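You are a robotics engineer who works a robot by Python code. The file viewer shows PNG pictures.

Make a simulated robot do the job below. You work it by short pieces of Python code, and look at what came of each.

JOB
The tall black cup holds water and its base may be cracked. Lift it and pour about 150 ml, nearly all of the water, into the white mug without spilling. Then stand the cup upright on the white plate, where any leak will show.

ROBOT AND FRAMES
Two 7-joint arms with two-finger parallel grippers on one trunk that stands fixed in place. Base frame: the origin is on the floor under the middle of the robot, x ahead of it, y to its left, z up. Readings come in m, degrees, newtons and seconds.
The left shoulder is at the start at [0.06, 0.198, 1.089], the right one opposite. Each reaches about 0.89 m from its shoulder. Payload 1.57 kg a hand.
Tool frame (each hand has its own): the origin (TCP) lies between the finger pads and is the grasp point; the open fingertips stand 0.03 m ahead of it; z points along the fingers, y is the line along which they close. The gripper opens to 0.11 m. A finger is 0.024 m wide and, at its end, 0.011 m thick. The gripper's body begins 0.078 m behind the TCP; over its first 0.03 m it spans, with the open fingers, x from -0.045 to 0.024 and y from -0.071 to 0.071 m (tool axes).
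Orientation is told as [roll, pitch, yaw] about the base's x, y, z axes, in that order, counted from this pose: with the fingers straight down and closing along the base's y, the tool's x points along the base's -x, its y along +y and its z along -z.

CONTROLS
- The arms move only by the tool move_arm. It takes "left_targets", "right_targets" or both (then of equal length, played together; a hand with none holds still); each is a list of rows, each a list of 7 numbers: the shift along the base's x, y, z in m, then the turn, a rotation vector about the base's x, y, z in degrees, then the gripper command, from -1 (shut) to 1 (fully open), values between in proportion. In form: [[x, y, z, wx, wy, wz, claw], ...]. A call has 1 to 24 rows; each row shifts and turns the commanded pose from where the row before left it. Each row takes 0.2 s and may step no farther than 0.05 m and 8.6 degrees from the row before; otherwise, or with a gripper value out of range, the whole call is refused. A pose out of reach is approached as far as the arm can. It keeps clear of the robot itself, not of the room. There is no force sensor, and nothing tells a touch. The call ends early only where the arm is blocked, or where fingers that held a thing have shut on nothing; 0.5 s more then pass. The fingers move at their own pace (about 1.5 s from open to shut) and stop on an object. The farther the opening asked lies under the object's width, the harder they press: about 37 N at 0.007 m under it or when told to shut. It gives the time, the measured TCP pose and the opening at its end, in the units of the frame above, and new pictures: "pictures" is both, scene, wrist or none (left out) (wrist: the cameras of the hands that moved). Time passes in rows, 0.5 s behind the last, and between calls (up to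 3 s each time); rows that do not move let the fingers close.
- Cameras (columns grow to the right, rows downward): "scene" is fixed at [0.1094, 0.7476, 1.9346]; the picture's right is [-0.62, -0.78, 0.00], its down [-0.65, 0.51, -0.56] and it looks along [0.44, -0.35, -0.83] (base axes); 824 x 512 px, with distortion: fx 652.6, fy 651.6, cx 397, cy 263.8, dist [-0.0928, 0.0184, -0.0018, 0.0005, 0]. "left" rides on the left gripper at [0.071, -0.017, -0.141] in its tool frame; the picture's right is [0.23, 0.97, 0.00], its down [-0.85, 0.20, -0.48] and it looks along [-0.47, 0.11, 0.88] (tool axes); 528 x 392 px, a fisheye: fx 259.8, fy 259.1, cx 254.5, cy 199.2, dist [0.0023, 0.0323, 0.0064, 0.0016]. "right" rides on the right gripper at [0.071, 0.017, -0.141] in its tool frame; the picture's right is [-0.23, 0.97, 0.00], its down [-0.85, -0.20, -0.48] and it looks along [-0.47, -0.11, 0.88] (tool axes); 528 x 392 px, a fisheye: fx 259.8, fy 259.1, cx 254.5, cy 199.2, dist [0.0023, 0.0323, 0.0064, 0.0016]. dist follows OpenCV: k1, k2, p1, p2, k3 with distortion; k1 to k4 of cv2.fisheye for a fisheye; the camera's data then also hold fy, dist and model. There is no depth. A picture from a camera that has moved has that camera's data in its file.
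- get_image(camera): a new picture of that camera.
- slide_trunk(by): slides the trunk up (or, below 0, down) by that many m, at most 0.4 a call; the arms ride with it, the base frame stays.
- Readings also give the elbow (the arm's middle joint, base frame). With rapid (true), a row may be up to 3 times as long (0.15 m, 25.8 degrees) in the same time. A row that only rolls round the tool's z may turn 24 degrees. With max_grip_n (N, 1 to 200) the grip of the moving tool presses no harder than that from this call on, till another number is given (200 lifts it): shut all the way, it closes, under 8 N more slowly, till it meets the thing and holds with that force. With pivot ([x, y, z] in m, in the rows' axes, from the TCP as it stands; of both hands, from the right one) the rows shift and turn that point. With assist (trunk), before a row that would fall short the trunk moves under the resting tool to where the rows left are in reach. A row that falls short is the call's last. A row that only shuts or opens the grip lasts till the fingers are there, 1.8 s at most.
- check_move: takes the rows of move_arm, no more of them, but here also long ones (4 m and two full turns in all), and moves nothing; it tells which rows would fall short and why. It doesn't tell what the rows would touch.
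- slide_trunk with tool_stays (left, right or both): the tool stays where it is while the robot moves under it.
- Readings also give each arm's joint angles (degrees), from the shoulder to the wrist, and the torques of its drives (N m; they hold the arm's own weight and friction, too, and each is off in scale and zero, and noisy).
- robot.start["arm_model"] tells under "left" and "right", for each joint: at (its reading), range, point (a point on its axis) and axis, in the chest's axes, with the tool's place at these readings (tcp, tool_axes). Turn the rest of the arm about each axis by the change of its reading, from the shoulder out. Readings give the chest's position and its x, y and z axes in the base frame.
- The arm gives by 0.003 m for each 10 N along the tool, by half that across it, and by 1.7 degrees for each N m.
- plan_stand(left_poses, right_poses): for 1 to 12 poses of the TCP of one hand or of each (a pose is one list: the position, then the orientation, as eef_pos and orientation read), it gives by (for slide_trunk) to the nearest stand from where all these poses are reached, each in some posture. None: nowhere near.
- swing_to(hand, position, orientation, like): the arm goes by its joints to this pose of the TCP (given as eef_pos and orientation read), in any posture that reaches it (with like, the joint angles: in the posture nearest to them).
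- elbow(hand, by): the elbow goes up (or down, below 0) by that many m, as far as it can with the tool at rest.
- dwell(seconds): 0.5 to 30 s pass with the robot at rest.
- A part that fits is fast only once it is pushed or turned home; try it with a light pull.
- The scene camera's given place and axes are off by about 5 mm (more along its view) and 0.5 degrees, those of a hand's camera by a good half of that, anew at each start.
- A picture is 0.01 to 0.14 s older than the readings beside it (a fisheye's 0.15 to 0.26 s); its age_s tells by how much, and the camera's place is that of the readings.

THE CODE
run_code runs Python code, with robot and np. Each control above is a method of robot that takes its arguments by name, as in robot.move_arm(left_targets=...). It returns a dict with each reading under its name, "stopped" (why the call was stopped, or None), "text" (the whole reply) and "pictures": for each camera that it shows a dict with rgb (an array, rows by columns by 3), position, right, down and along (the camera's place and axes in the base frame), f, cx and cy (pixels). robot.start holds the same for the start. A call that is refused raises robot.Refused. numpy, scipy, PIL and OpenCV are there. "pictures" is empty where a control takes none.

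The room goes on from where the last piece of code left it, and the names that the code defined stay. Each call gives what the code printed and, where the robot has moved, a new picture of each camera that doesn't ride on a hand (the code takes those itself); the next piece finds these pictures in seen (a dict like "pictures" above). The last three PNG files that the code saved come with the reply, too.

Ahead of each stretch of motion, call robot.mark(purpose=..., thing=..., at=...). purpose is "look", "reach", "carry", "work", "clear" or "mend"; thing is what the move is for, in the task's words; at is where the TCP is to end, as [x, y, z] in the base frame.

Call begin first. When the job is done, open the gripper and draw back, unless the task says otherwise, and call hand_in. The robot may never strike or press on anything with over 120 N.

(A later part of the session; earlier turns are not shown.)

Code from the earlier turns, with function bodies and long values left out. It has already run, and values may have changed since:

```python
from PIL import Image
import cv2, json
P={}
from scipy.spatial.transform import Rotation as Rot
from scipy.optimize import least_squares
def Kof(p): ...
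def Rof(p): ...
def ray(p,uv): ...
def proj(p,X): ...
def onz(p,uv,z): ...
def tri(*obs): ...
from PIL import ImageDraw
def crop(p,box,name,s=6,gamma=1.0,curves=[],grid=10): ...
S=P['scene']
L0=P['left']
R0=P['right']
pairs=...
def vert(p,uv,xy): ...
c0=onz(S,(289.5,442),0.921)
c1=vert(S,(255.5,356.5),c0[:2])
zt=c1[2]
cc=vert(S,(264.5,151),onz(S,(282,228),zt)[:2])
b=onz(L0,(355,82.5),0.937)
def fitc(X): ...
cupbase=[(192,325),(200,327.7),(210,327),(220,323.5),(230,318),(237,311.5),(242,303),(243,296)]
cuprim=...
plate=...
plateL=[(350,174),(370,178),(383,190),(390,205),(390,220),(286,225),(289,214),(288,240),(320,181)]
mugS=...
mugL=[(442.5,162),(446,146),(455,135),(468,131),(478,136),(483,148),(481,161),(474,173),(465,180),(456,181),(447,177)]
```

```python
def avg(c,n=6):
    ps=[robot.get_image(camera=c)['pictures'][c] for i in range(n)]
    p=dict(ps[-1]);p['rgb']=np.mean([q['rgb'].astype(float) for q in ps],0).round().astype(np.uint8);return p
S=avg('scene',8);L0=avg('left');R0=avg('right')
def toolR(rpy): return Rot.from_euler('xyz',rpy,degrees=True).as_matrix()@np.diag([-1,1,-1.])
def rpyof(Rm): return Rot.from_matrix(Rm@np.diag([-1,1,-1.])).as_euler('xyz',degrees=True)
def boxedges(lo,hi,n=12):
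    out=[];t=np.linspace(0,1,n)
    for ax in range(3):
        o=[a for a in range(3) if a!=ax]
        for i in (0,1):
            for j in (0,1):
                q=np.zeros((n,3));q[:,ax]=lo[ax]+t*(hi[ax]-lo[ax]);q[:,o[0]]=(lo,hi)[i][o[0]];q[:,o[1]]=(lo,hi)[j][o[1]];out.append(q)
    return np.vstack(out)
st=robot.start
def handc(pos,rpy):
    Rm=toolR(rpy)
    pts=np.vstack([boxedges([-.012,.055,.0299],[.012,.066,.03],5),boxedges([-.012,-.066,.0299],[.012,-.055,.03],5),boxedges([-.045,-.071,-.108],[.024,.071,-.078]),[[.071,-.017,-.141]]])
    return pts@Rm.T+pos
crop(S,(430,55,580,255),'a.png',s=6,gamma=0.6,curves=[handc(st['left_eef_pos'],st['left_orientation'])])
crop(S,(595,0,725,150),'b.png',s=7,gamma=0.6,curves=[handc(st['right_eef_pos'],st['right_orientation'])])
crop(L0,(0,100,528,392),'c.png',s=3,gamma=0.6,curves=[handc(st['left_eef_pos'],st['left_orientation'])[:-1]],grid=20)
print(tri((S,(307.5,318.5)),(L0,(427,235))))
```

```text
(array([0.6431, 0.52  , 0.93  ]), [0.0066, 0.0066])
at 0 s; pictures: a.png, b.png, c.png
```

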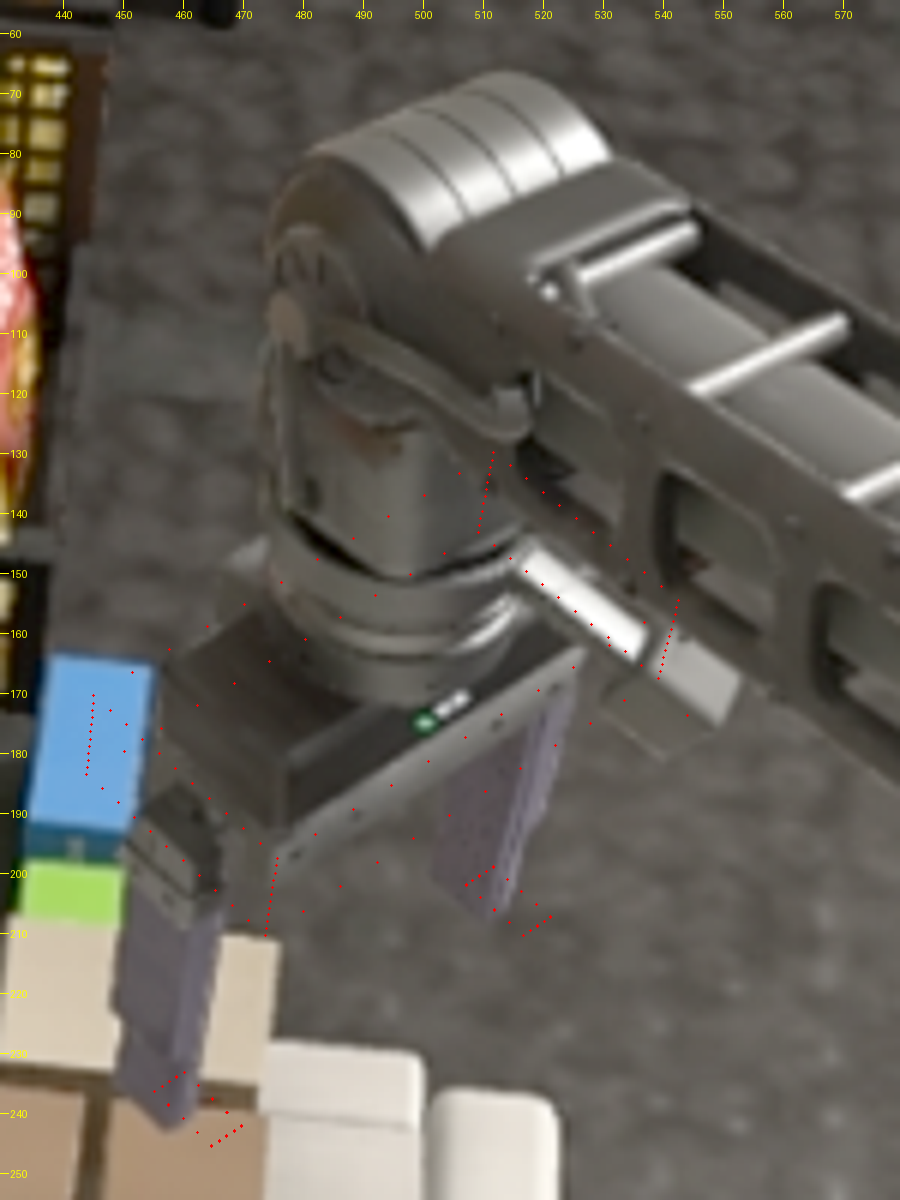

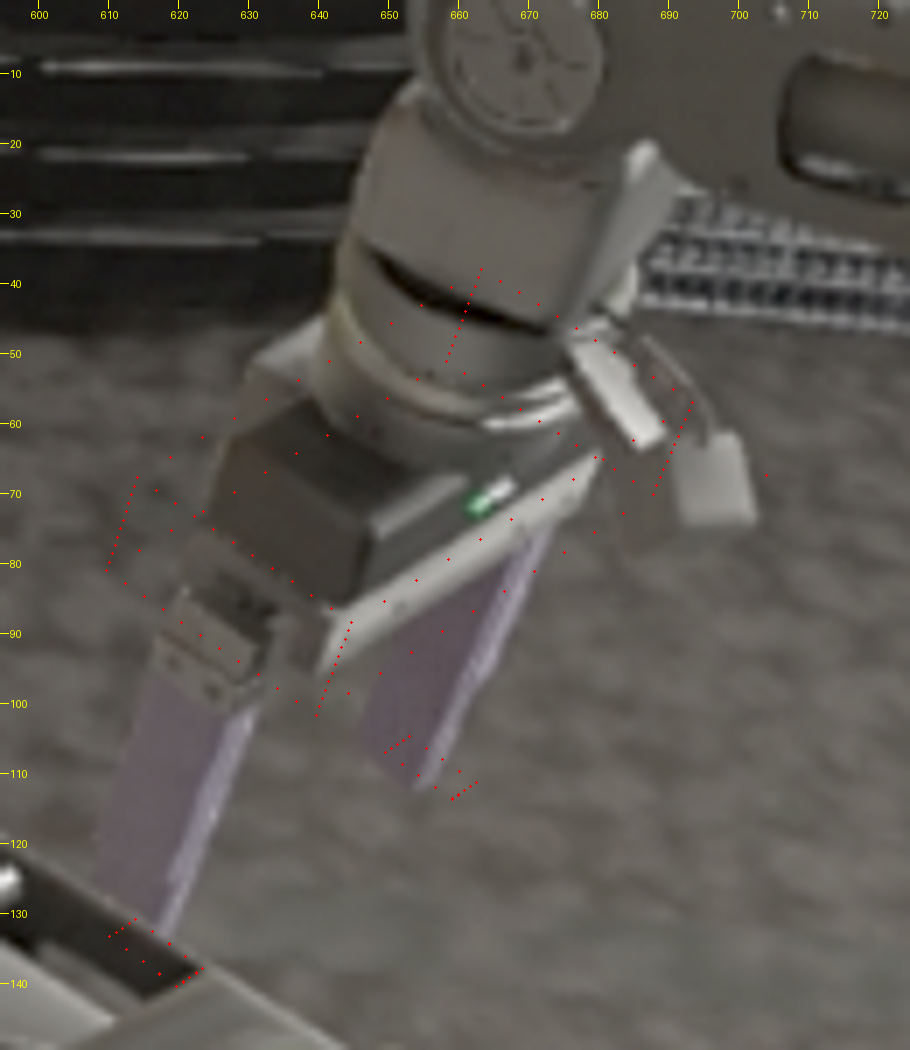

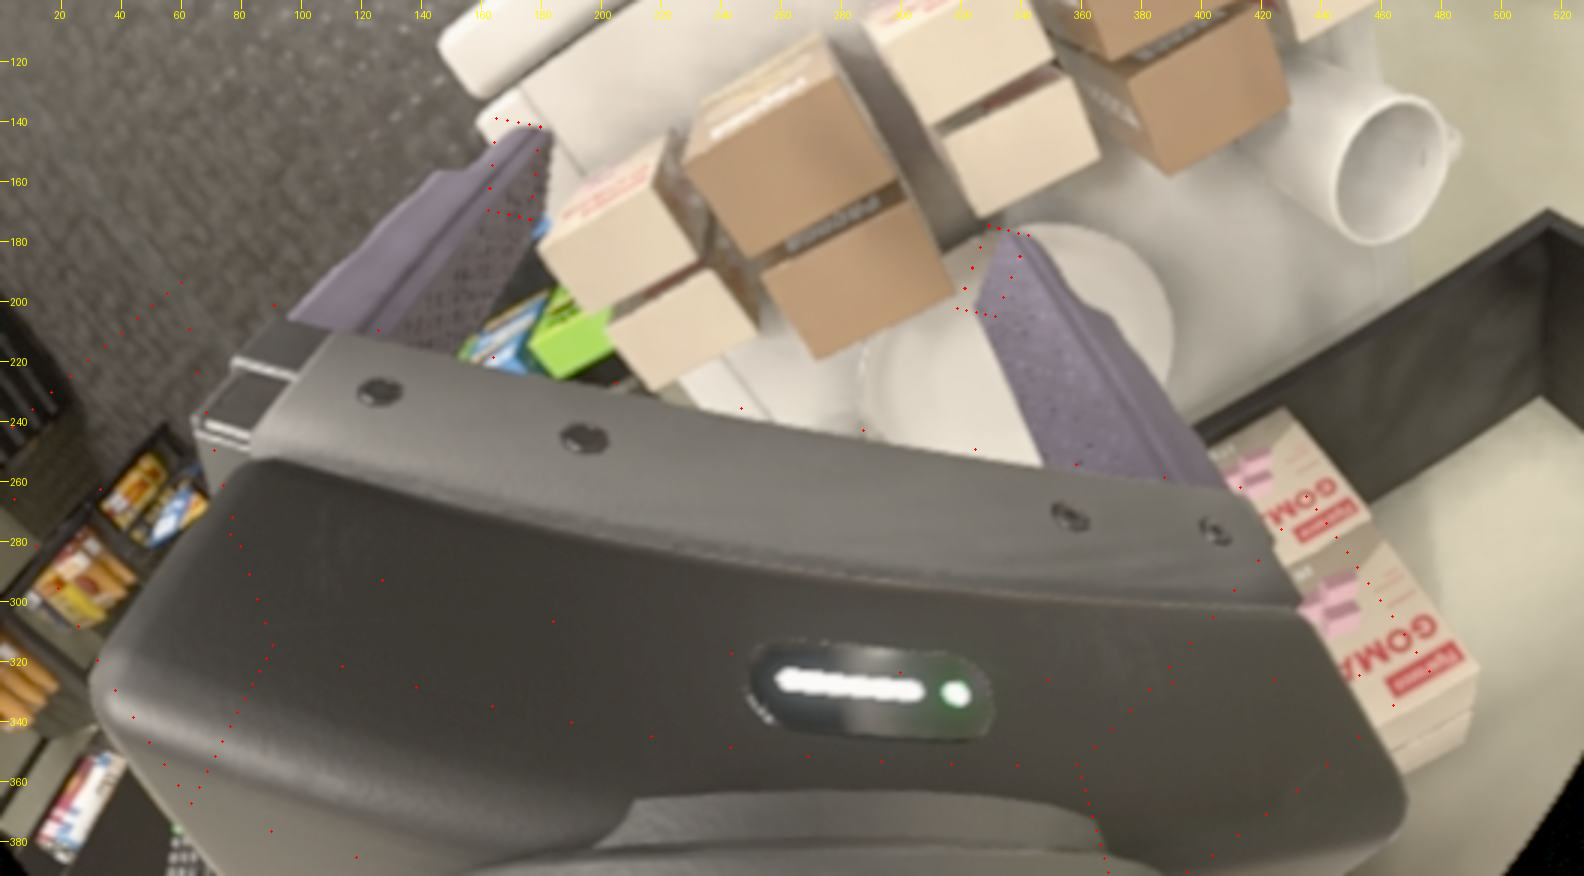

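```python
def corr(p,x):
    q=dict(p);Rm=Rof(p);q['position']=p['position']+Rm@x[:3];R2=Rm@Rot.from_rotvec(x[3:]).as_matrix()
    q['right'],q['down'],q['along']=R2.T;return q
def hp(h,pt,r=st): return toolR(r[h+'_orientation'])@np.array(pt)+np.array(r[h+'_eef_pos'])
known=[('S',S,hp('left',[.012,.066,.03]),(457.8,243)),('S',S,hp('left',[.012,-.055,.03]),(510.5,208)),('S',S,hp('right',[.012,-.055,.03]),(654.5,113)),
('L',L0,hp('left',[.012,-.055,.03]),(183.5,142)),('L',L0,hp('left',[.012,.055,.03]),(334,175.5)),('L',L0,hp('left',[-.012,.055,.03]),(324,202))]
tracks=[[('S',S,a),('L',L0,b)] for a,b in pairs[:-2]]+[[('S',S,(289.5,442)),('L',L0,(515.5,168.7))],[('S',S,(307.5,318.5)),('L',L0,(427,235))]]
def BA(tracks,known,extra=None):
    X0=np.array([tri(*[(p,uv) for _,p,uv in t])[0] for t in tracks])
    def f(x):
        cx={'S':x[:6],'L':x[6:12]};X=x[12:].reshape(-1,3)
        r=[x[:6]/np.r_[.004,.004,.007,[np.radians(.5)]*3],x[6:12]/np.r_[.0025,.0025,.004,[np.radians(.3)]*3]]
        for c,p,Y,uv in known: r.append((proj(corr(p,cx[c]),Y)-uv)/1.2)
        for t,Y in zip(tracks,X):
            for c,p,uv in t: r.append((proj(corr(p,cx[c]),Y)-uv)/0.7)
        if extra: r.append(extra(X))
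        return np.concatenate(r)
    s=least_squares(f,np.r_[np.zeros(12),X0.ravel()]);return s.x[:6],s.x[6:12],s.x[12:].reshape(-1,3),s
def ex(X):
    g=X[[0,1,2,3,4,5,6,7,16,17],2];b=X[[8,9,10,11,12,13,14,15,18,19],2]
    return np.r_[g-g.mean(),b-b.mean()]/0.0005
xs,xl,X,s=BA(tracks,known,ex)
print(xs[:3],np.degrees(xs[3:]),xl[:3],np.degrees(xl[3:]),np.sqrt((s.fun**2).mean()));print(X)
Sc=corr(S,xs);Lc=corr(L0,xl)
def layout(Sc,Lc,X):
    c0=X[20];c1=vert(Sc,(255.5,356.5),c0[:2]);zt=c1[2];print('top',c1)
    for n,uv in dict(backnear=(138,343),frontfar=(307,157),can1=(282,228),can2=(230,224.5),can3=(295,173)).items(): print(n,onz(Sc,uv,zt))
    print('bottom back',onz(Sc,(199,431),c0[2]),'far',onz(Sc,(324,276),c0[2]))
    print('box bottom',vert(Sc,(457.5,419.5),X[1,:2]),vert(Sc,(408.5,416),X[6,:2]),vert(Lc,(332,78),X[8,:2]),vert(Lc,(380.5,52),X[0,:2]))
    print('cup base',fitc(onz(Sc,cupbase,zt))[:2])
    for h in [.14,.15]: print(h,fitc(onz(Sc,cuprim,zt+h))[:2])
    for z in [.85,.86,.87]: print('plate',z,fitc(onz(Sc,plate,z))[:2],fitc(onz(Lc,plateL,z))[:2])
    for z in [.92,.93,.94]: print('mug',z,fitc(onz(Sc,mugS,z))[:2],fitc(onz(Lc,mugL,z))[:2])
layout(Sc,Lc,X)
```

```text
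[0.0028 0.0008 0.0014] [-0.1906  0.4195 -0.3674] [-0.0028 -0.0006  0.0017] [-0.0464 -0.1574  0.0903] 0.35170681409028526
[[0.3981 0.3542 0.9239]
 [0.3571 0.3982 0.9239]
 [0.3852 0.4256 0.9239]
 [0.426  0.3817 0.9239]
 [0.4303 0.3901 0.9239]
 [0.3887 0.4331 0.9239]
 [0.4168 0.4603 0.9237]
 [0.4589 0.4179 0.9239]
 [0.4615 0.2921 0.9339]
 [0.4149 0.3427 0.934 ]
 [0.4495 0.3758 0.9339]
 [0.4971 0.3254 0.9338]
 [0.503  0.3354 0.9339]
 [0.4543 0.3838 0.9337]
 [0.4863 0.4177 0.9339]
 [0.5357 0.3709 0.934 ]
 [0.5788 0.297  0.9239]
 [0.5387 0.3412 0.9239]
 [0.6584 0.2459 0.9338]
 [0.6118 0.2957 0.9337]
 [0.4755 0.6608 0.9159]
 [0.6382 0.513  0.9282]]
top [0.4755 0.6607 1.2279]
backnear [0.5791 0.7656 1.2279]
frontfar [0.7062 0.431  1.2279]
can1 [0.6182 0.5309 1.2279]
can2 [0.6672 0.5837 1.2279]
can3 [0.6907 0.4621 1.2279]
bottom back [0.5804 0.7674 0.9159] far [0.7014 0.4351 0.9159]
box bottom [0.357  0.3981 0.833 ] [0.417  0.4605 0.8281] [0.4609 0.292  0.8398] [0.3969 0.3536 0.8401]
cup base (array([0.5831, 0.6637]), np.float64(0.04365549518083353))
0.14 (array([0.5878, 0.6613]), np.float64(0.05266971469034132))
0.15 (array([0.5793, 0.6628]), np.float64(0.0517375556788689))
plate 0.85 (array([0.6968, 0.3874]), np.float64(0.10042566591391656)) (array([0.6946, 0.3902]), np.float64(0.10045099939866553))
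plate 0.86 (array([0.6913, 0.3907]), np.float64(0.09949831820453982)) (array([0.6889, 0.3846]), np.float64(0.09776739778006786))
plate 0.87 (array([0.6859, 0.394 ]), np.float64(0.09857097049516766)) (array([0.6831, 0.379 ]), np.float64(0.09508379616147242))
mug 0.92 (array([0.5003, 0.4983]), np.float64(0.0403829481786887)) (array([0.4972, 0.5108]), np.float64(0.0424444390216459))
mug 0.93 (array([0.4964, 0.5008]), np.float64(0.03998427525918986)) (array([0.4965, 0.5   ]), np.float64(0.04104968158462587))
mug 0.94 (array([0.4925, 0.5032]), np.float64(0.039585602339696845)) (array([0.4959, 0.4891]), np.float64(0.03965492414759462))
at 0 s; pictures: none, as the robot has not moved
```

```python
AM=st['arm_model']['left'];q0=np.array(AM['at']);rng=np.array(AM['range'])
chest0=np.array(st['chest position'])
def FK(q,chest=chest0):
    Rm=np.eye(3);t=np.zeros(3);pts=[]
    for i in range(7):
        a=np.array(AM['axis'][i]);p=np.array(AM['point'][i]);pts.append(Rm@p+t+chest)
        Ri=Rot.from_rotvec(a/np.linalg.norm(a)*np.radians(q[i]-q0[i])).as_matrix()
        t=t+Rm@(p-Ri@p);Rm=Rm@Ri
    return Rm@np.array(AM['tcp'])+t+chest,Rm@np.array(AM['tool_axes']).T,np.array(pts)
def IK(pos,Rm,qi,w=0.002):
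    def f(q):
        p,R_,_=FK(q);return np.r_[(p-pos)*100,Rot.from_matrix(R_@Rm.T).as_rotvec()*30,(q-qi)*w]
    s=least_squares(f,np.clip(qi,rng[:,0]+2.1,rng[:,1]-2.1),bounds=(rng[:,0]+2,rng[:,1]-2));return s.x,np.linalg.norm(s.fun[:6])
def Rgrasp(yaw,al):
    y,a=np.radians([yaw,al]);z=np.array([np.cos(y)*np.cos(a),np.sin(y)*np.cos(a),-np.sin(a)]);x=np.array([np.cos(y)*np.sin(a),np.sin(y)*np.sin(a),np.cos(a)])
    return np.c_[x,np.cross(z,x),z]
nn=np.array([.7071,.7071,0]);uu=np.array([-.7071,.7071,0]);ez=np.array([0,0,1.])
Rg=Rgrasp(45,32);print(rpyof(Rg))
poses={'pre':(np.array([.583,.663,1.328])-0.11*nn,Rg),'pick':(np.array([.583,.663,1.328]),Rg),'place':(np.array([.694,.368,.942]),Rg),
'pour':(np.array([.496,.5,1.0])-0.06*uu,Rot.from_rotvec(-nn*np.radians(100)).as_matrix()@Rg)}
rs=np.random.RandomState(0)
for k,(p,Rm) in poses.items():
    print(k);out=[]
    for i in range(25):
        q,e=IK(p,Rm,rs.uniform(rng[:,0],rng[:,1])*0.8)
        if e<0.1: out.append(np.r_[q.round(0),FK(q)[2][3].round(2)])
    for o in sorted(out,key=lambda o:(o[5]>0,o[2])): print('  ',o)
```

```text
[   0.   58. -135.]
pre
   [ -55.     39.   -123.     82.   -135.    -44.    -23.      0.19    0.16    1.37]
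   [-85.   -36.   -58.    82.    81.   -79.    45.     0.08   0.45   1.27]
   [-85.   -36.   -58.    82.    81.   -79.    45.     0.08   0.45   1.27]
   [ 21.    -6.     2.    82.   134.   -45.    33.     0.06   0.3    1.38]
   [ 22.    -6.     3.    82.   134.   -45.    33.     0.06   0.3    1.38]
   [ 29.    -7.     9.    82.   135.   -44.    32.     0.06   0.3    1.38]
   [ 50.    -7.    27.    82.   140.   -42.    29.     0.07   0.29   1.39]
   [ 79.   -11.    49.    82.   152.   -39.    22.     0.08   0.26   1.39]
   [ 127.    -41.     56.     82.   -132.    -45.    -25.      0.2     0.16    1.37]
   [ 121.    -35.     58.     82.   -144.    -41.    -18.      0.17    0.17    1.38]
   [ 117.    -32.     60.     82.   -153.    -39.    -13.      0.15    0.18    1.38]
   [100.    31.   120.    82.    88.   -73.    45.     0.06   0.43   1.3 ]
   [ 95.    37.   122.    82.    81.   -79.    45.     0.08   0.45   1.27]
   [ -58.     36.   -122.     82.     37.     42.    161.      0.17    0.17    1.38]
   [ -78.    -30.    -60.     82.    -90.     72.   -135.      0.06    0.42    1.3 ]
   [  -9.     -7.    -24.     82.    -53.     47.   -144.      0.06    0.32    1.37]
   [   0.     -7.    -16.     82.    -51.     46.   -145.      0.06    0.31    1.38]
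   [  20.     -6.      1.     82.    -47.     45.   -147.      0.06    0.3     1.38]
   [  22.     -6.      3.     82.    -46.     45.   -147.      0.06    0.3     1.38]
   [  47.     -7.     25.     82.    -41.     43.   -150.      0.07    0.29    1.39]
   [  59.     -8.     34.     82.    -37.     42.   -152.      0.07    0.28    1.39]
   [127.   -41.    56.    82.    48.    45.   156.     0.2    0.16   1.37]
   [  96.    -17.     59.     82.    -12.     37.   -168.      0.1     0.24    1.39]
   [  99.    -18.     59.     82.     -8.     37.   -170.      0.1     0.23    1.39]
   [115.   -30.    60.    82.    23.    38.   170.     0.15   0.19   1.39]
pick
   [  -5.     55.   -129.     48.    -89.    -67.    -21.      0.3     0.27    1.27]
   [  -7.     52.   -123.     48.    -96.    -64.    -21.      0.29    0.27    1.28]
   [-117.    -41.    -78.     48.     72.    -74.     28.      0.18    0.43    1.26]
   [-119.    -46.    -68.     48.     61.    -79.     26.      0.19    0.43    1.24]
   [  7.    19.   -29.    48.   162.   -46.    12.     0.18   0.33   1.34]
   [  7.    19.   -29.    48.   162.   -46.    12.     0.18   0.33   1.34]
   [  7.    19.   -29.    49.   162.   -46.    12.     0.18   0.33   1.34]
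   [ 57.    23.    57.    48.   113.   -58.    27.     0.16   0.39   1.31]
   [ 63.    30.    77.    48.    96.   -64.    29.     0.16   0.41   1.29]
   [ 63.    40.   100.    48.    75.   -73.    28.     0.18   0.43   1.26]
   [-119.    -27.   -111.     48.    -77.     61.   -152.      0.16    0.4     1.3 ]
   [ -12.     46.   -110.     48.     67.     58.    161.      0.27    0.27    1.3 ]
   [-14.    34.   -86.    48.    35.    49.   170.     0.24   0.28   1.33]
   [-14.    34.   -86.    48.    35.    49.   170.     0.24   0.28   1.33]
   [-14.    34.   -86.    48.    35.    49.   170.     0.24   0.28   1.33]
   [-14.    34.   -86.    48.    35.    49.   170.     0.24   0.28   1.33]
   [   3.     19.    -35.     48.    -14.     46.   -170.      0.19    0.32    1.34]
   [  47.     20.     37.     48.    -54.     53.   -156.      0.16    0.37    1.33]
   [  61.     27.     69.     48.    -77.     61.   -152.      0.16    0.4     1.3 ]
place
   [-43.    73.   -73.    95.   162.    -5.    78.     0.3    0.06   1.23]
   [-32.    54.   -49.    95.    91.   -23.   130.     0.3    0.15   1.28]
   [-19.    46.   -30.    95.    80.   -35.   128.     0.29   0.21   1.29]
   [  5.    42.     2.    95.    69.   -50.   122.     0.29   0.29   1.28]
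   [ 18.    43.    19.    95.    63.   -57.   118.     0.29   0.33   1.26]
   [ 18.    43.    19.    95.    63.   -57.   118.     0.29   0.32   1.26]
   [ 21.    44.    24.    95.    62.   -59.   117.     0.29   0.33   1.25]
   [ 28.    47.    33.    95.    58.   -64.   114.     0.28   0.35   1.23]
   [ 38.    53.    48.    95.    51.   -71.   108.     0.28   0.39   1.2 ]
   [ 38.    54.    49.    95.    51.   -72.   108.     0.28   0.39   1.2 ]
   [ 46.    63.    62.    95.    42.   -79.   100.     0.28   0.41   1.15]
   [ -44.     74.    -74.     95.    -11.      5.   -108.      0.3     0.05    1.22]
   [-41.    68.   -68.    95.   -59.     8.   -65.     0.3    0.08   1.24]
   [-31.    53.   -48.    95.   -90.    24.   -50.     0.3    0.15   1.28]
   [ -10.     43.    -17.     95.   -104.     41.    -54.      0.29    0.24    1.29]
   [  27.     46.     32.     95.   -122.     63.    -66.      0.29    0.35    1.24]
   [  46.     63.     62.     95.   -138.     79.    -80.      0.28    0.41    1.15]
pour
   [ -70.    -74.   -103.    130.    -39.    -41.   -145.     -0.01    0.5     1.06]
   [ -69.    -82.   -100.    130.    -36.    -36.   -155.     -0.02    0.49    1.02]
   [ 48.    27.     5.   130.   -33.   -79.   -91.     0.18   0.4    1.29]
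   [ 48.    27.     5.   130.   -33.   -79.   -91.     0.18   0.4    1.29]
   [ 48.    27.     5.   130.   -33.   -79.   -90.     0.18   0.4    1.29]
   [ 48.    27.     5.   130.   -33.   -79.   -91.     0.18   0.4    1.29]
   [ 48.    27.     5.   130.   -33.   -79.   -91.     0.18   0.4    1.29]
   [ 48.    27.     5.   130.   -33.   -79.   -91.     0.18   0.4    1.29]
   [ 48.    27.     5.   130.   -33.   -79.   -91.     0.18   0.4    1.29]
   [ 48.    27.     5.   130.   -33.   -79.   -91.     0.18   0.4    1.29]
   [ 48.    27.     5.   130.   -33.   -79.   -91.     0.18   0.4    1.29]
   [ 48.    27.     5.   130.   -33.   -79.   -91.     0.18   0.4    1.29]
   [ 51.    27.     8.   130.   -34.   -78.   -92.     0.17   0.41   1.29]
   [ 68.    30.    26.   130.   -37.   -74.   -98.     0.14   0.44   1.27]
   [  86.     37.     46.    130.    -40.    -67.   -108.      0.1     0.47    1.24]
   [  98.     47.     60.    130.    -42.    -59.   -118.      0.06    0.49    1.19]
   [ 110.     74.     77.    130.    -39.    -41.   -145.     -0.01    0.5     1.06]
   [ 48.    27.     5.   130.   147.    79.    89.     0.18   0.4    1.29]
   [ 48.    27.     5.   130.   147.    79.    89.     0.18   0.4    1.29]
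at 0 s; pictures: none, as the robot has not moved
```

```python
def ds(X): X=np.array(X);return np.stack([X@nn,X@uu,X[...,2]],-1)
def W(d,s,z): return d*nn+s*uu+z*ez
for z in [1.3,1.4,1.5,1.6]: print('upper shelf',z,ds(onz(Sc,(180,155),z)),ds(onz(Sc,(0,141),z)))
print('left wall',ds(onz(Lc,(462,62),0)),ds(onz(Lc,(432,5),0)))
print(ds(X))
OBS={'shelf':([.803,-.195,.916],[.96,.131,1.228]),'canudos':([.812,-.165,1.228],[.886,-.06,1.378]),'wall':([.951,-1,0],[1.2,1,2.5]),'top':([.39,-.42,0],[.95,.08,.836]),
'g1':([.532,-.032,.83],[.622,.032,.924]),'b1':([.532,-.12,.83],[.642,-.048,.934]),'g2':([.532,-.2,.83],[.622,-.138,.924]),'b2':([.532,-.293,.83],[.642,-.222,.934]),'g3':([.532,-.375,.83],[.622,-.305,.924])}
HAND=np.vstack([boxedges([-.012,.05,-.078],[.012,.07,.03]),boxedges([-.012,-.07,-.078],[.012,-.05,.03]),boxedges([-.045,-.071,-.108],[.024,.071,-.078]),boxedges([-.055,-.06,-.15],[.035,.06,-.108]),boxedges([.03,-.04,-.175],[.095,.01,-.12]),boxedges([-.045,-.045,-.285],[.045,.045,-.15])])
def sdbox(Y,lo,hi):
    q=np.maximum(np.array(lo)-Y,Y-np.array(hi));return np.linalg.norm(np.maximum(q,0),axis=-1)+np.minimum(q.max(-1),0)
MUG=np.array([.4964,.5004,.93])
def clear(pts):
    Y=ds(pts);o={k:sdbox(Y,*v).min() for k,v in OBS.items()}
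    q=np.c_[np.linalg.norm(pts[:,:2]-MUG[:2],axis=1)-.041,pts[:,2]-MUG[2]];o['mug']=(np.linalg.norm(np.maximum(q,0),axis=1)+np.minimum(q.max(1),0)).min()
    k=min(o,key=o.get);return k,round(float(o[k]),3)
def rows_from(path,p0,R0_,claw):
    rows=[];p,Rm=p0,R0_
    for i,(p1,R1) in enumerate(path):
        rows.append([float(v) for v in np.r_[p1-p,Rot.from_matrix(R1@Rm.T).as_rotvec(degrees=True),claw[i] if np.ndim(claw) else claw]]);p,Rm=p1,R1
    return rows
def stat(rows):
    a=np.array(rows);print('rows',len(a),'max step',np.linalg.norm(a[:,:3],axis=1).max().round(4),'max turn',np.linalg.norm(a[:,3:6],axis=1).max().round(2))
def ease(n,a=0.25,b=None):
    b=a if b is None else b
    t=(np.arange(n)+.5)/n;v=np.minimum(1,np.minimum(t/a if a else 1,(1-t)/b if b else 1));return np.cumsum(v)/v.sum()
Rg=Rgrasp(47,35)
CUP=np.array([.583,.663,1.228]);fw=np.array([np.cos(np.radians(47)),np.sin(np.radians(47)),0])
pre=CUP+ez*0.12-0.115*fw
pc=np.array(st['left_eef_pos']);Rc=toolR(st['left_orientation'])
qpre,e=IK(pre,Rg,np.array([10,-7,-10,82,-51,46,-145.]));print(qpre,e)
path=[]
off=pc-FK(q0)[0]
for t in ease(24,.2):
    p,Rm,pts=FK(q0+t*(qpre-q0));p=p+off*(1-t);path.append((p,Rm));print(p,rpyof(Rm).round(0),clear(HAND@Rm.T+p))
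rows=rows_from(path,pc,Rc,1.0);stat(rows)
print(robot.check_move(left_targets=rows)['text'])
print(robot.plan_stand(left_poses=[list(CUP+ez*.11)+list(rpyof(Rg)),[.694,.368,.937]+list(rpyof(Rg))])['text'])
```

```text
upper shelf 1.3 [ 0.9531 -0.1126  1.3   ] [ 1.2166 -0.1108  1.3   ]
upper shelf 1.4 [ 0.8978 -0.0236  1.4   ] [ 1.1197 -0.0221  1.4   ]
upper shelf 1.5 [0.8425 0.0655 1.5   ] [1.0227 0.0667 1.5   ]
upper shelf 1.6 [0.7872 0.1545 1.6   ] [0.9258 0.1554 1.6   ]
left wall [0.9082 0.8168 0.    ] [0.5698 0.7481 0.    ]
[[ 0.5319 -0.0311  0.9239]
 [ 0.534   0.029   0.9239]
 [ 0.5734  0.0286  0.9239]
 [ 0.5711 -0.0313  0.9239]
 [ 0.5801 -0.0284  0.9239]
 [ 0.5811  0.0314  0.9239]
 [ 0.6202  0.0307  0.9237]
 [ 0.62   -0.029   0.9239]
 [ 0.5328 -0.1198  0.9339]
 [ 0.5356 -0.051   0.934 ]
 [ 0.5836 -0.0521  0.9339]
 [ 0.5815 -0.1214  0.9338]
 [ 0.5929 -0.1185  0.9339]
 [ 0.5926 -0.0499  0.9337]
 [ 0.6392 -0.0486  0.9339]
 [ 0.6411 -0.1165  0.934 ]
 [ 0.6193 -0.1992  0.9239]
 [ 0.6222 -0.1397  0.9239]
 [ 0.6395 -0.2917  0.9338]
 [ 0.6417 -0.2235  0.9337]
 [ 0.8035  0.131   0.9159]
 [ 0.814  -0.0885  0.9282]]
[   7.3355   -3.5875   -7.3381   74.3118  -47.1964   54.397  -147.6352] 0.00031590599253317105
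[0.549  0.2003 1.0853] [ 0. -0. -1.] ('b2', 0.121)
[0.5512 0.2062 1.0879] [ 0. -1. -3.] ('b2', 0.124)
[0.5548 0.2162 1.0922] [ 1. -2. -7.] ('b2', 0.129)
[0.5594 0.2304 1.0985] [  2.  -4. -12.] ('b2', 0.133)
[0.5648 0.2489 1.1071] [  4.  -6. -18.] ('b2', 0.138)
[0.5697 0.2691 1.1168] [  7.  -7. -26.] ('shelf', 0.136)
[0.5737 0.2897 1.1271] [ 10.  -7. -33.] ('shelf', 0.117)
[0.5767 0.3105 1.138 ] [ 13.  -7. -40.] ('shelf', 0.1)
[0.5787 0.3315 1.1495] [ 17.  -6. -47.] ('shelf', 0.083)
[0.5797 0.3527 1.1617] [ 20.  -3. -53.] ('shelf', 0.067)
[0.5795 0.374  1.1745] [ 23.  -1. -60.] ('shelf', 0.052)
[0.5782 0.3952 1.1879] [ 26.   3. -66.] ('shelf', 0.039)
[0.5757 0.4164 1.202 ] [ 28.   8. -72.] ('shelf', 0.029)
[0.572  0.4373 1.2167] [ 30.  13. -77.] ('shelf', 0.02)
[0.5671 0.458  1.2321] [ 30.  18. -82.] ('shelf', 0.021)
[0.561  0.4782 1.248 ] [ 30.  24. -88.] ('canudos', 0.017)
[0.5537 0.4979 1.2646] [ 29.  30. -93.] ('canudos', 0.013)
[0.5451 0.517  1.2817] [ 27.  36. -99.] ('canudos', 0.011)
[0.5353 0.5354 1.2994] [  22.   42. -106.] ('canudos', 0.01)
[0.5251 0.5518 1.3165] [  17.   48. -114.] ('canudos', 0.017)
[0.5165 0.564  1.3301] [  10.   51. -121.] ('canudos', 0.028)
[0.51   0.5724 1.34  ] [   5.   54. -128.] ('canudos', 0.038)
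[0.5059 0.5773 1.346 ] [   1.   55. -132.] ('canudos', 0.043)
[0.5046 0.5789 1.348 ] [   0.   55. -133.] ('canudos', 0.045)
rows 24 max step 0.0273 max turn 8.12
every row is in reach
by: None
at 0 s; pictures: scene
```

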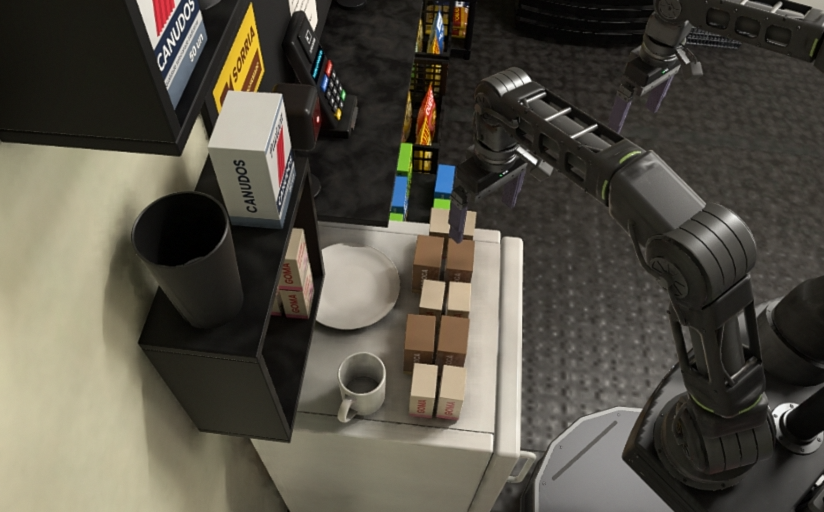

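```python
OBS['upper']=([.80,-.195,1.565],[.96,.131,1.9])
for yaw,al in [(47,35),(47,30),(55,35),(60,33),(40,35)]:
    R_=Rgrasp(yaw,al)
    for nme,p in [('pick',CUP+ez*.095),('lift',CUP+ez*.115),('place',[.694,.368,.937])]:
        print(yaw,al,nme,robot.plan_stand(left_poses=[[float(v) for v in list(p)+list(rpyof(R_))]])['text'])
sub=[path[i] for i in [5,9,13,17,23]]+[(CUP+ez*.095-.005*fw,Rg),(CUP+ez*.115-.01*fw,Rg),(pre,Rg),(W(.70,-.05,1.2),Rg),(W(.72,-.23,1.05),Rg),(np.array([.694,.368,.937]),Rg)]
r=robot.check_move(left_targets=rows_from(sub,pc,Rc,1.0));print(r)
```

```text
47 35 pick by: None
47 35 lift by: None
47 35 place by: 0.0
47 30 pick by: 0.0
47 30 lift by: None
47 30 place by: 0.0
55 35 pick by: None
55 35 lift by: None
55 35 place by: 0.0
60 33 pick by: None
60 33 lift by: None
60 33 place by: 0.0
40 35 pick by: None
40 35 lift by: None
40 35 place by: 0.0
{'stopped': None, 'text': 'every row is in reach', 'every row is in reach': '', 'pictures': {}}
at 0 s; pictures: scene
```

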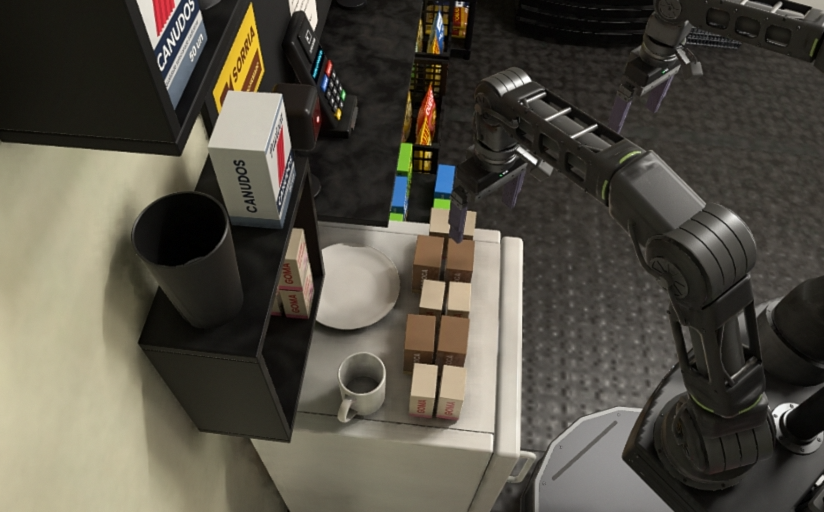

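```python
H=.145;RT=.052;RB=.0435
AL=33;Tc=np.array([-.005,0,.096]);Rtc=Rgrasp(0,AL)
def cuppts():
    a=np.linspace(0,2*np.pi,72,endpoint=False)
    return np.vstack([np.c_[(RB+(RT-RB)*t)*np.cos(a),(RB+(RT-RB)*t)*np.sin(a),0*a+H*t] for t in np.linspace(0,1,25)])
def Rz(a): return Rot.from_euler('z',a,degrees=True).as_matrix()
def pourcup(lip,php,th,psi):
    p=Rz(php)[:,0];Rcup=Rot.from_rotvec(np.cross(ez,p)*np.radians(th)).as_matrix()@Rz(php-90+psi)
    return lip-Rcup@(RT*Rz(90-psi)[:,0]+H*ez),Rcup
def toolof(b,Rcup): return b+Rcup@Tc,Rcup@Rtc
for php in [135,143]:
  for psi in [10,20,30,40]:
    q=np.array([10,20,0,110,-90,45,-100.])
    for th in [30,45,60,72,85,100]:
        lip=MUG+ez*(.02+max(0,72-th)*.0012)-.012*Rz(php)[:,0]
        b,Rcup=pourcup(lip,php,th,psi);p,Rm=toolof(b,Rcup);q,e=IK(p,Rm,q)
        print(php,psi,th,clear(HAND@Rm.T+p),clear(cuppts()@Rcup.T+b),q.round(0),round(e,2))
```

```text
135 10 30 ('mug', -0.005) ('mug', 0.015) [  26.   11.    8.  128. -136.   35.  -12.] 0.0
135 10 45 ('mug', -0.002) ('b1', 0.018) [  35.   10.   12.  130. -160.   33.   18.] 0.0
135 10 60 ('mug', -0.0) ('mug', 0.018) [ 100.   38.   79.  132. -162.   41.   -1.] 0.0
135 10 72 ('b1', 0.001) ('mug', 0.012) [ 107.   71.   90.  133. -162.   44.  -24.] 0.0
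135 10 85 ('mug', 0.007) ('mug', 0.019) [ 111.   90.   95.  133. -162.   39.  -32.] 0.0
135 10 100 ('mug', 0.014) ('mug', 0.02) [ 114.  104.   97.  133. -162.   31.  -33.] 0.0
135 20 30 ('mug', -0.004) ('mug', 0.015) [  17.   13.    3.  123. -114.   38.  -24.] 0.0
135 20 45 ('mug', -0.004) ('b1', 0.018) [  24.   10.    5.  126. -133.   29.    2.] 0.0
135 20 60 ('mug', 0.003) ('mug', 0.018) [  54.    9.   29.  129. -162.   27.   34.] 0.01
135 20 72 ('b1', 0.005) ('mug', 0.012) [ 102.   32.   79.  131. -162.   32.   19.] 0.0
135 20 85 ('b1', 0.012) ('mug', 0.019) [ 111.   55.   90.  132. -162.   32.    7.] 0.0
135 20 100 ('mug', 0.021) ('mug', 0.02) [ 116.   77.   94.  132. -162.   28.   -3.] 0.0
135 30 30 ('mug', -0.0) ('mug', 0.015) [ 11.  15.   1. 116. -95.  43. -33.] 0.0
135 30 45 ('mug', -0.002) ('b1', 0.018) [  15.   11.   -0.  121. -104.   29.  -18.] 0.0
135 30 60 ('mug', 0.009) ('mug', 0.018) [  26.    7.    4.  125. -133.   18.   16.] 0.0
135 30 72 ('b1', 0.007) ('mug', 0.012) [  81.   11.   55.  127. -162.   18.   44.] 0.01
135 30 85 ('b1', 0.017) ('mug', 0.019) [ 110.   31.   85.  129. -162.   20.   34.] 0.0
135 30 100 ('mug', 0.027) ('mug', 0.02) [ 117.   54.   92.  129. -162.   18.   24.] 0.0
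135 40 30 ('mug', 0.007) ('mug', 0.015) [  8.  19.  -1. 109. -80.  50. -40.] 0.0
135 40 45 ('mug', 0.004) ('b1', 0.018) [ 12.  13.  -2. 114. -80.  34. -34.] 0.0
135 40 60 ('b1', 0.011) ('mug', 0.018) [ 16.   8.  -4. 118. -84.  17. -24.] 0.0
135 40 72 ('b1', 0.01) ('mug', 0.012) [  40.    6.   13.  121. -121.    5.   15.] 0.01
135 40 85 ('b1', 0.019) ('mug', 0.019) [ 39.   4.   4. 123. -64. -13. -38.] 0.01
135 40 100 ('b1', 0.028) ('mug', 0.02) [ 44.   5.   1. 125. -71. -32. -26.] 0.0
143 10 30 ('mug', -0.005) ('mug', 0.015) [  21.   15.    6.  124. -124.   42.  -16.] 0.0
143 10 45 ('mug', -0.002) ('mug', 0.02) [  28.   13.    9.  127. -144.   39.   11.] 0.0
143 10 60 ('mug', -0.0) ('mug', 0.018) [  70.   19.   48.  131. -162.   44.   26.] 0.01
143 10 72 ('b1', 0.001) ('mug', 0.012) [ 101.   88.   95.  132. -162.   60.  -38.] 0.41
143 10 85 ('mug', 0.007) ('mug', 0.019) [ 102.  116.  105.  134. -162.   56.  -56.] 0.8
143 10 100 ('mug', 0.014) ('mug', 0.02) [ 109.  116.  103.  134. -162.   43.  -44.] 1.47
143 20 30 ('mug', -0.004) ('mug', 0.015) [  14.   17.    2.  118. -106.   45.  -25.] 0.0
143 20 45 ('mug', -0.004) ('mug', 0.02) [  19.   13.    3.  122. -121.   36.   -2.] 0.0
143 20 60 ('mug', 0.003) ('mug', 0.018) [  28.   11.    7.  127. -148.   32.   30.] 0.0
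143 20 72 ('b1', 0.007) ('mug', 0.012) [  79.   18.   56.  130. -162.   37.   39.] 0.01
143 20 85 ('mug', 0.014) ('mug', 0.019) [ 106.   53.   87.  132. -162.   44.   12.] 0.0
143 20 100 ('mug', 0.021) ('mug', 0.02) [ 110.   91.   98.  134. -162.   44.  -14.] 0.0
143 30 30 ('mug', -0.0) ('mug', 0.015) [  9.  20.  -0. 110. -89.  49. -32.] 0.0
143 30 45 ('mug', -0.002) ('mug', 0.02) [ 13.  14.  -1. 116. -98.  36. -17.] 0.0
143 30 60 ('mug', 0.009) ('mug', 0.018) [  20.   10.    0.  122. -120.   25.   11.] 0.0
143 30 72 ('b1', 0.013) ('mug', 0.012) [  32.    9.    8.  126. -154.   22.   48.] 0.0
143 30 85 ('mug', 0.02) ('mug', 0.019) [ 101.   22.   77.  129. -162.   27.   46.] 0.0
143 30 100 ('mug', 0.027) ('mug', 0.02) [ 114.   54.   92.  131. -162.   31.   27.] 0.0
143 40 30 ('mug', 0.007) ('mug', 0.015) [  7.  24.  -2. 102. -76.  55. -38.] 0.0
143 40 45 ('mug', 0.004) ('mug', 0.02) [ 10.  17.  -2. 109. -78.  41. -29.] 0.0
143 40 60 ('mug', 0.015) ('mug', 0.018) [ 14.  11.  -4. 115. -85.  24. -16.] 0.0
143 40 72 ('b1', 0.016) ('mug', 0.012) [  23.    8.   -1.  120. -113.   12.   15.] 0.0
143 40 85 ('shelf', 0.023) ('mug', 0.019) [  92.   11.   65.  124. -157.   11.   56.] 0.01
143 40 100 ('shelf', 0.026) ('mug', 0.02) [ 116.   35.   89.  127. -162.   16.   49.] 0.0
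at 0 s; pictures: none, as the robot has not moved
```

```python
Rg=Rgrasp(47,33);pre=CUP+ez*0.12-0.118*fw
qpre,e=IK(pre,Rg,np.array([10,-7,-10,82,-51,46,-145.]))
Rcam=Rc.T@Rof(L0);tcam=Rc.T@(L0['position']-pc)
def camat(p,Rm):
    c=dict(L0);c['position']=p+Rm@tcam;c['right'],c['down'],c['along']=(Rm@Rcam).T;return c
def way(t):
    p,Rm,_=FK(q0+t*(qpre-q0));p=p+off*(1-t)-nn*0.04*np.sin(np.pi*t**1.3);return p,Rm
def circ(c,r,n=60):
    a=np.linspace(0,2*np.pi,n,endpoint=False);return np.array(c)+np.c_[r*np.cos(a),r*np.sin(a),0*a]
for t in np.linspace(0,1,11):
    p,Rm=way(t);c=camat(p,Rm)
    print(round(t,1),p,clear(HAND@Rm.T+p),'plate',proj(c,[.696,.389,.85]).round(),'corner',proj(c,[.703,.433,.916]).round(),'mug',proj(c,MUG).round(),'cup',proj(c,CUP).round(),proj(c,CUP+H*ez).round())
```

```text
0.0 [0.5482 0.1983 1.0845] ('b2', 0.121) plate [338. 225.] corner [368. 254.] mug [461. 157.] cup [640. 362.] [775. 501.]
0.1 [0.556  0.2318 1.1001] ('b2', 0.135) plate [338. 183.] corner [373. 207.] mug [446.  88.] cup [682. 279.] [855. 421.]
0.2 [0.5591 0.2648 1.118 ] ('b2', 0.144) plate [322. 148.] corner [360. 164.] mug [403.  29.] cup [697. 182.] [913. 312.]
0.3 [0.5585 0.2986 1.1382] ('shelf', 0.121) plate [295. 126.] corner [334. 134.] mug [337.  -7.] cup [673.  79.] [929. 178.]
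0.4 [0.5549 0.3336 1.1609] ('shelf', 0.098) plate [263. 122.] corner [299. 120.] mug [262. -10.] cup [606. -11.] [886.  35.]
0.5 [0.5491 0.3704 1.1861] ('shelf', 0.078) plate [234. 135.] corner [265. 126.] mug [194.  20.] cup [504. -65.] [776. -85.]
0.6 [0.5418 0.4094 1.2138] ('shelf', 0.061) plate [216. 164.] corner [241. 150.] mug [148.  76.] cup [394. -71.] [ 620. -146.]
0.7 [0.5336 0.4505 1.2439] ('canudos', 0.055) plate [215. 202.] corner [233. 185.] mug [131. 143.] cup [302. -35.] [ 466. -139.]
0.8 [0.5246 0.493  1.2765] ('canudos', 0.041) plate [232. 243.] corner [244. 225.] mug [142. 212.] cup [246.  27.] [353. -85.]
0.9 [0.5146 0.5357 1.3112] ('canudos', 0.029) plate [267. 281.] corner [274. 262.] mug [178. 272.] cup [230.  96.] [291. -13.]
1.0 [0.5025 0.5767 1.348 ] ('canudos', 0.046) plate [319. 308.] corner [322. 289.] mug [234. 319.] cup [247. 157.] [276.  57.]
at 0 s; pictures: none, as the robot has not moved
```

```python
def way(t):
    p,Rm,_=FK(q0+t*(qpre-q0));p=p+off*(1-t)-nn*0.042*np.sin(np.pi*t**1.6);return p,Rm
cmd=[pc.copy(),Rc.copy()]
def go(path,claw,**kw):
    rows=rows_from(path,cmd[0],cmd[1],claw);stat(rows)
    r=robot.move_arm(left_targets=rows,**kw);cmd[0],cmd[1]=path[-1]
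    print({k:r[k] for k in ['stopped','clock','left_eef_pos','left_orientation','left_finger_gap','left_joint angles','left_joint torques','left_elbow','chest position']});print('cmd',cmd[0],rpyof(cmd[1]))
    return r
robot.mark(purpose='reach',thing='tall black cup',at=[float(v) for v in CUP+ez*.096])
r1=go([way(.55*t) for t in ease(14,.2)],1.0)
print(r1['text'])
L1=avg('left');S1=avg('scene')
crop(L1,(0,0,528,392),'a.png',s=3,grid=20,gamma=.8)
```

```text
rows 14 max step 0.0214 max turn 7.19
{'stopped': None, 'clock': 4.0, 'left_eef_pos': [0.5463, 0.3893, 1.2009], 'left_orientation': [28.9, 7.7, -70.6], 'left_finger_gap': 0.1099, 'left_joint angles': [-21.1, 2.1, -22.7, 87.3, -35.8, 64.9, -70.7], 'left_joint torques': [-3.67, -6.84, 2.93, -7.67, -0.49, -0.68, 0.03], 'left_elbow': [0.1091, 0.3022, 1.3782], 'chest position': [0.0015, -0.0001, 1.089]}
cmd [0.5459 0.3899 1.1996] [ 29.0696   7.8337 -70.7102]
clock: 4.0
left_eef_pos: [0.5463, 0.3893, 1.2009]
left_orientation: [28.9, 7.7, -70.6]
left_finger_gap: 0.1099
left_joint angles: [-21.1, 2.1, -22.7, 87.3, -35.8, 64.9, -70.7]
left_joint torques: [-3.67, -6.84, 2.93, -7.67, -0.49, -0.68, 0.03]
left_elbow: [0.1091, 0.3022, 1.3782]
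right_eef_pos: [0.5479, -0.1976, 1.0848]
right_orientation: [0.0, 0.2, 0.0]
right_finger_gap: 0.1099
right_joint angles: [-19.1, 24.7, -13.1, 78.7, -14.7, 80.1, 9.9]
right_joint torques: [-4.37, -18.14, 2.08, -5.27, -0.02, 0.0, 0.01]
right_elbow: [0.2153, -0.2448, 1.3539]
left joints allow a turn about the tool's z of: [100.0, -240.0]
trunk travel left (down, up): [-0.537, 0.053]
chest position: [0.0015, -0.0001, 1.089]
chest axes: [[1.0, 0.0, -0.0016], [0.0, 1.0, -0.0003], [0.0016, 0.0003, 1.0]]
at 4 s; pictures: scene, a.png
```

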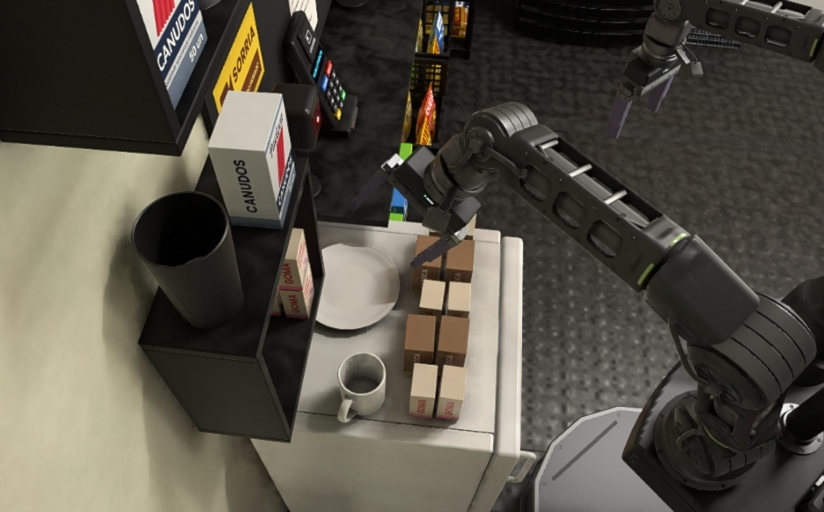

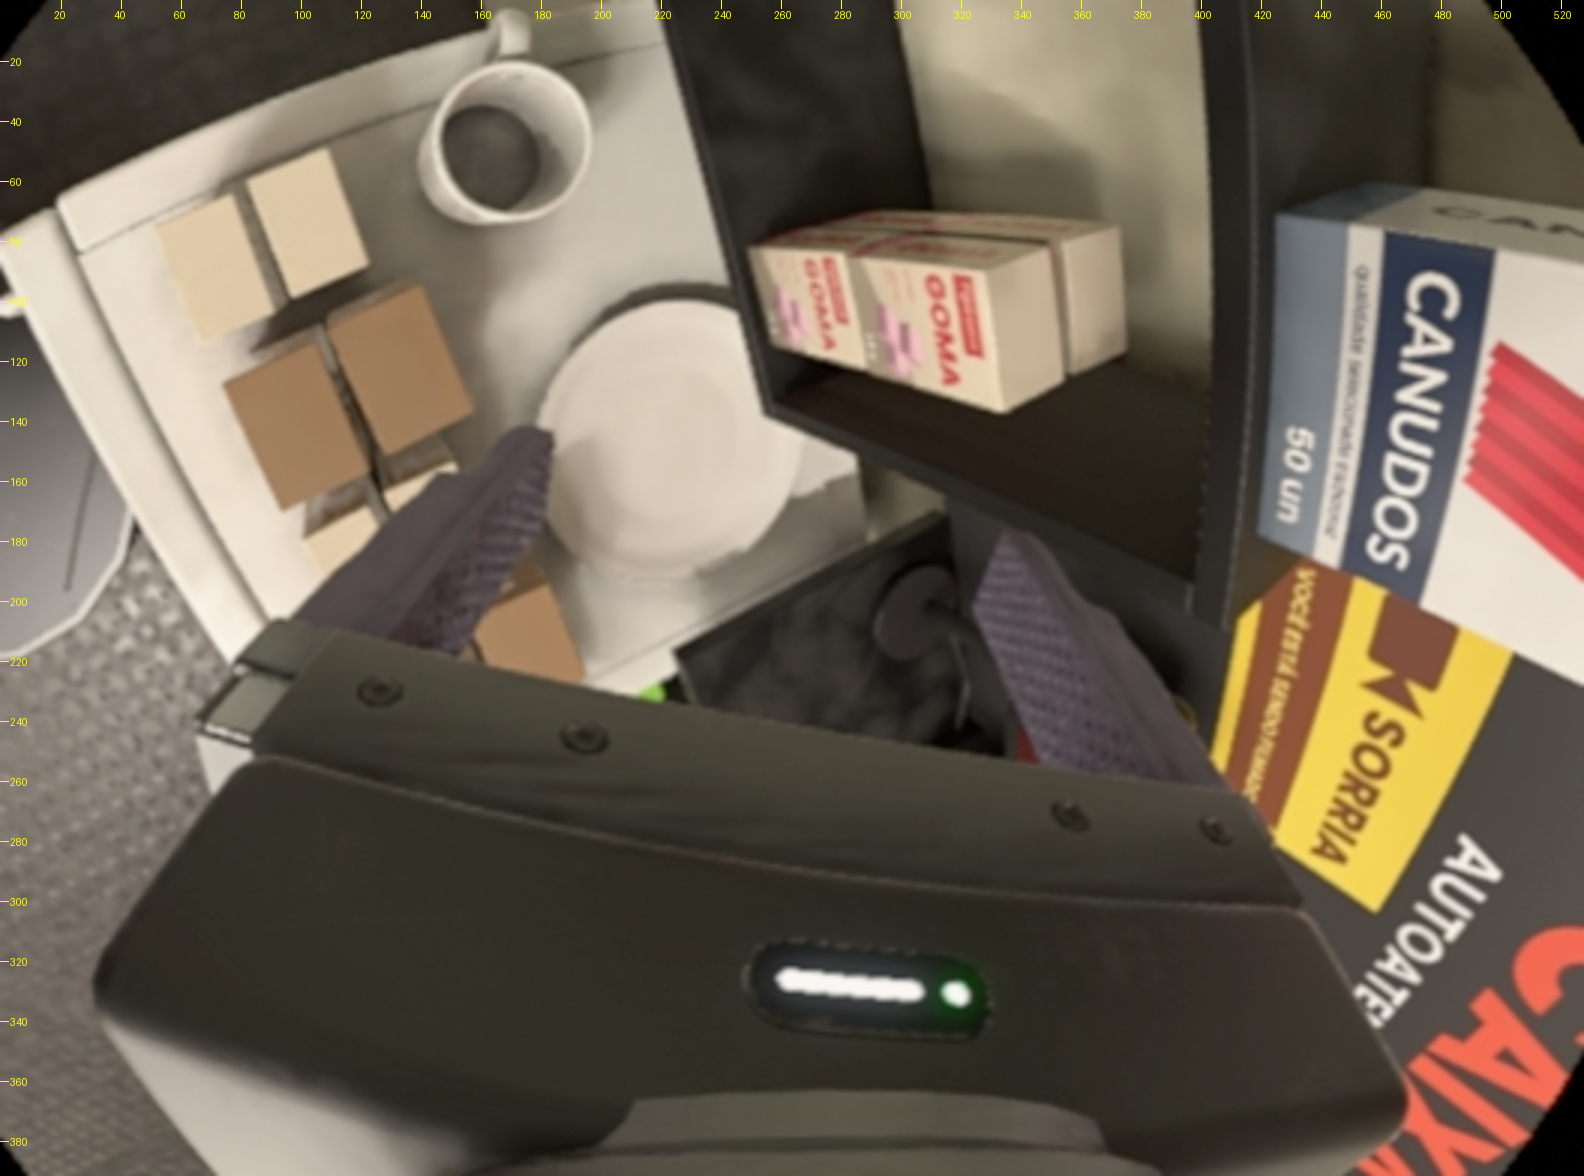

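```python
L1c=corr(L1,xl)
crop(L1,(40,0,230,180),'a.png',s=7,curves=[])
crop(L1,(165,70,325,230),'b.png',s=7,gamma=1.3)
crop(L1,(380,50,528,240),'c.png',s=6,gamma=.5)
print(proj(L1c,X).round(1))
```

```text
[[ 66.1 115.1]
 [ 50.   74.9]
 [ 76.3  63.1]
 [ 90.9 103.1]
 [ 95.9  98.5]
 [ 80.8  58.9]
 [107.6  48.4]
 [121.8  87.4]
 [ 93.  170.5]
 [ 73.4 127.6]
 [104.2 113.2]
 [122.3 156.7]
 [128.4 151.6]
 [109.5 109. ]
 [139.6  94.9]
 [157.2 136.7]
 [163.3 186.5]
 [150.6 153.9]
 [195.3 226.1]
 [182.3 194.7]
 [207.3 -42.5]
 [249.6  81.9]]
at 4 s; pictures: a.png, b.png, c.png
```

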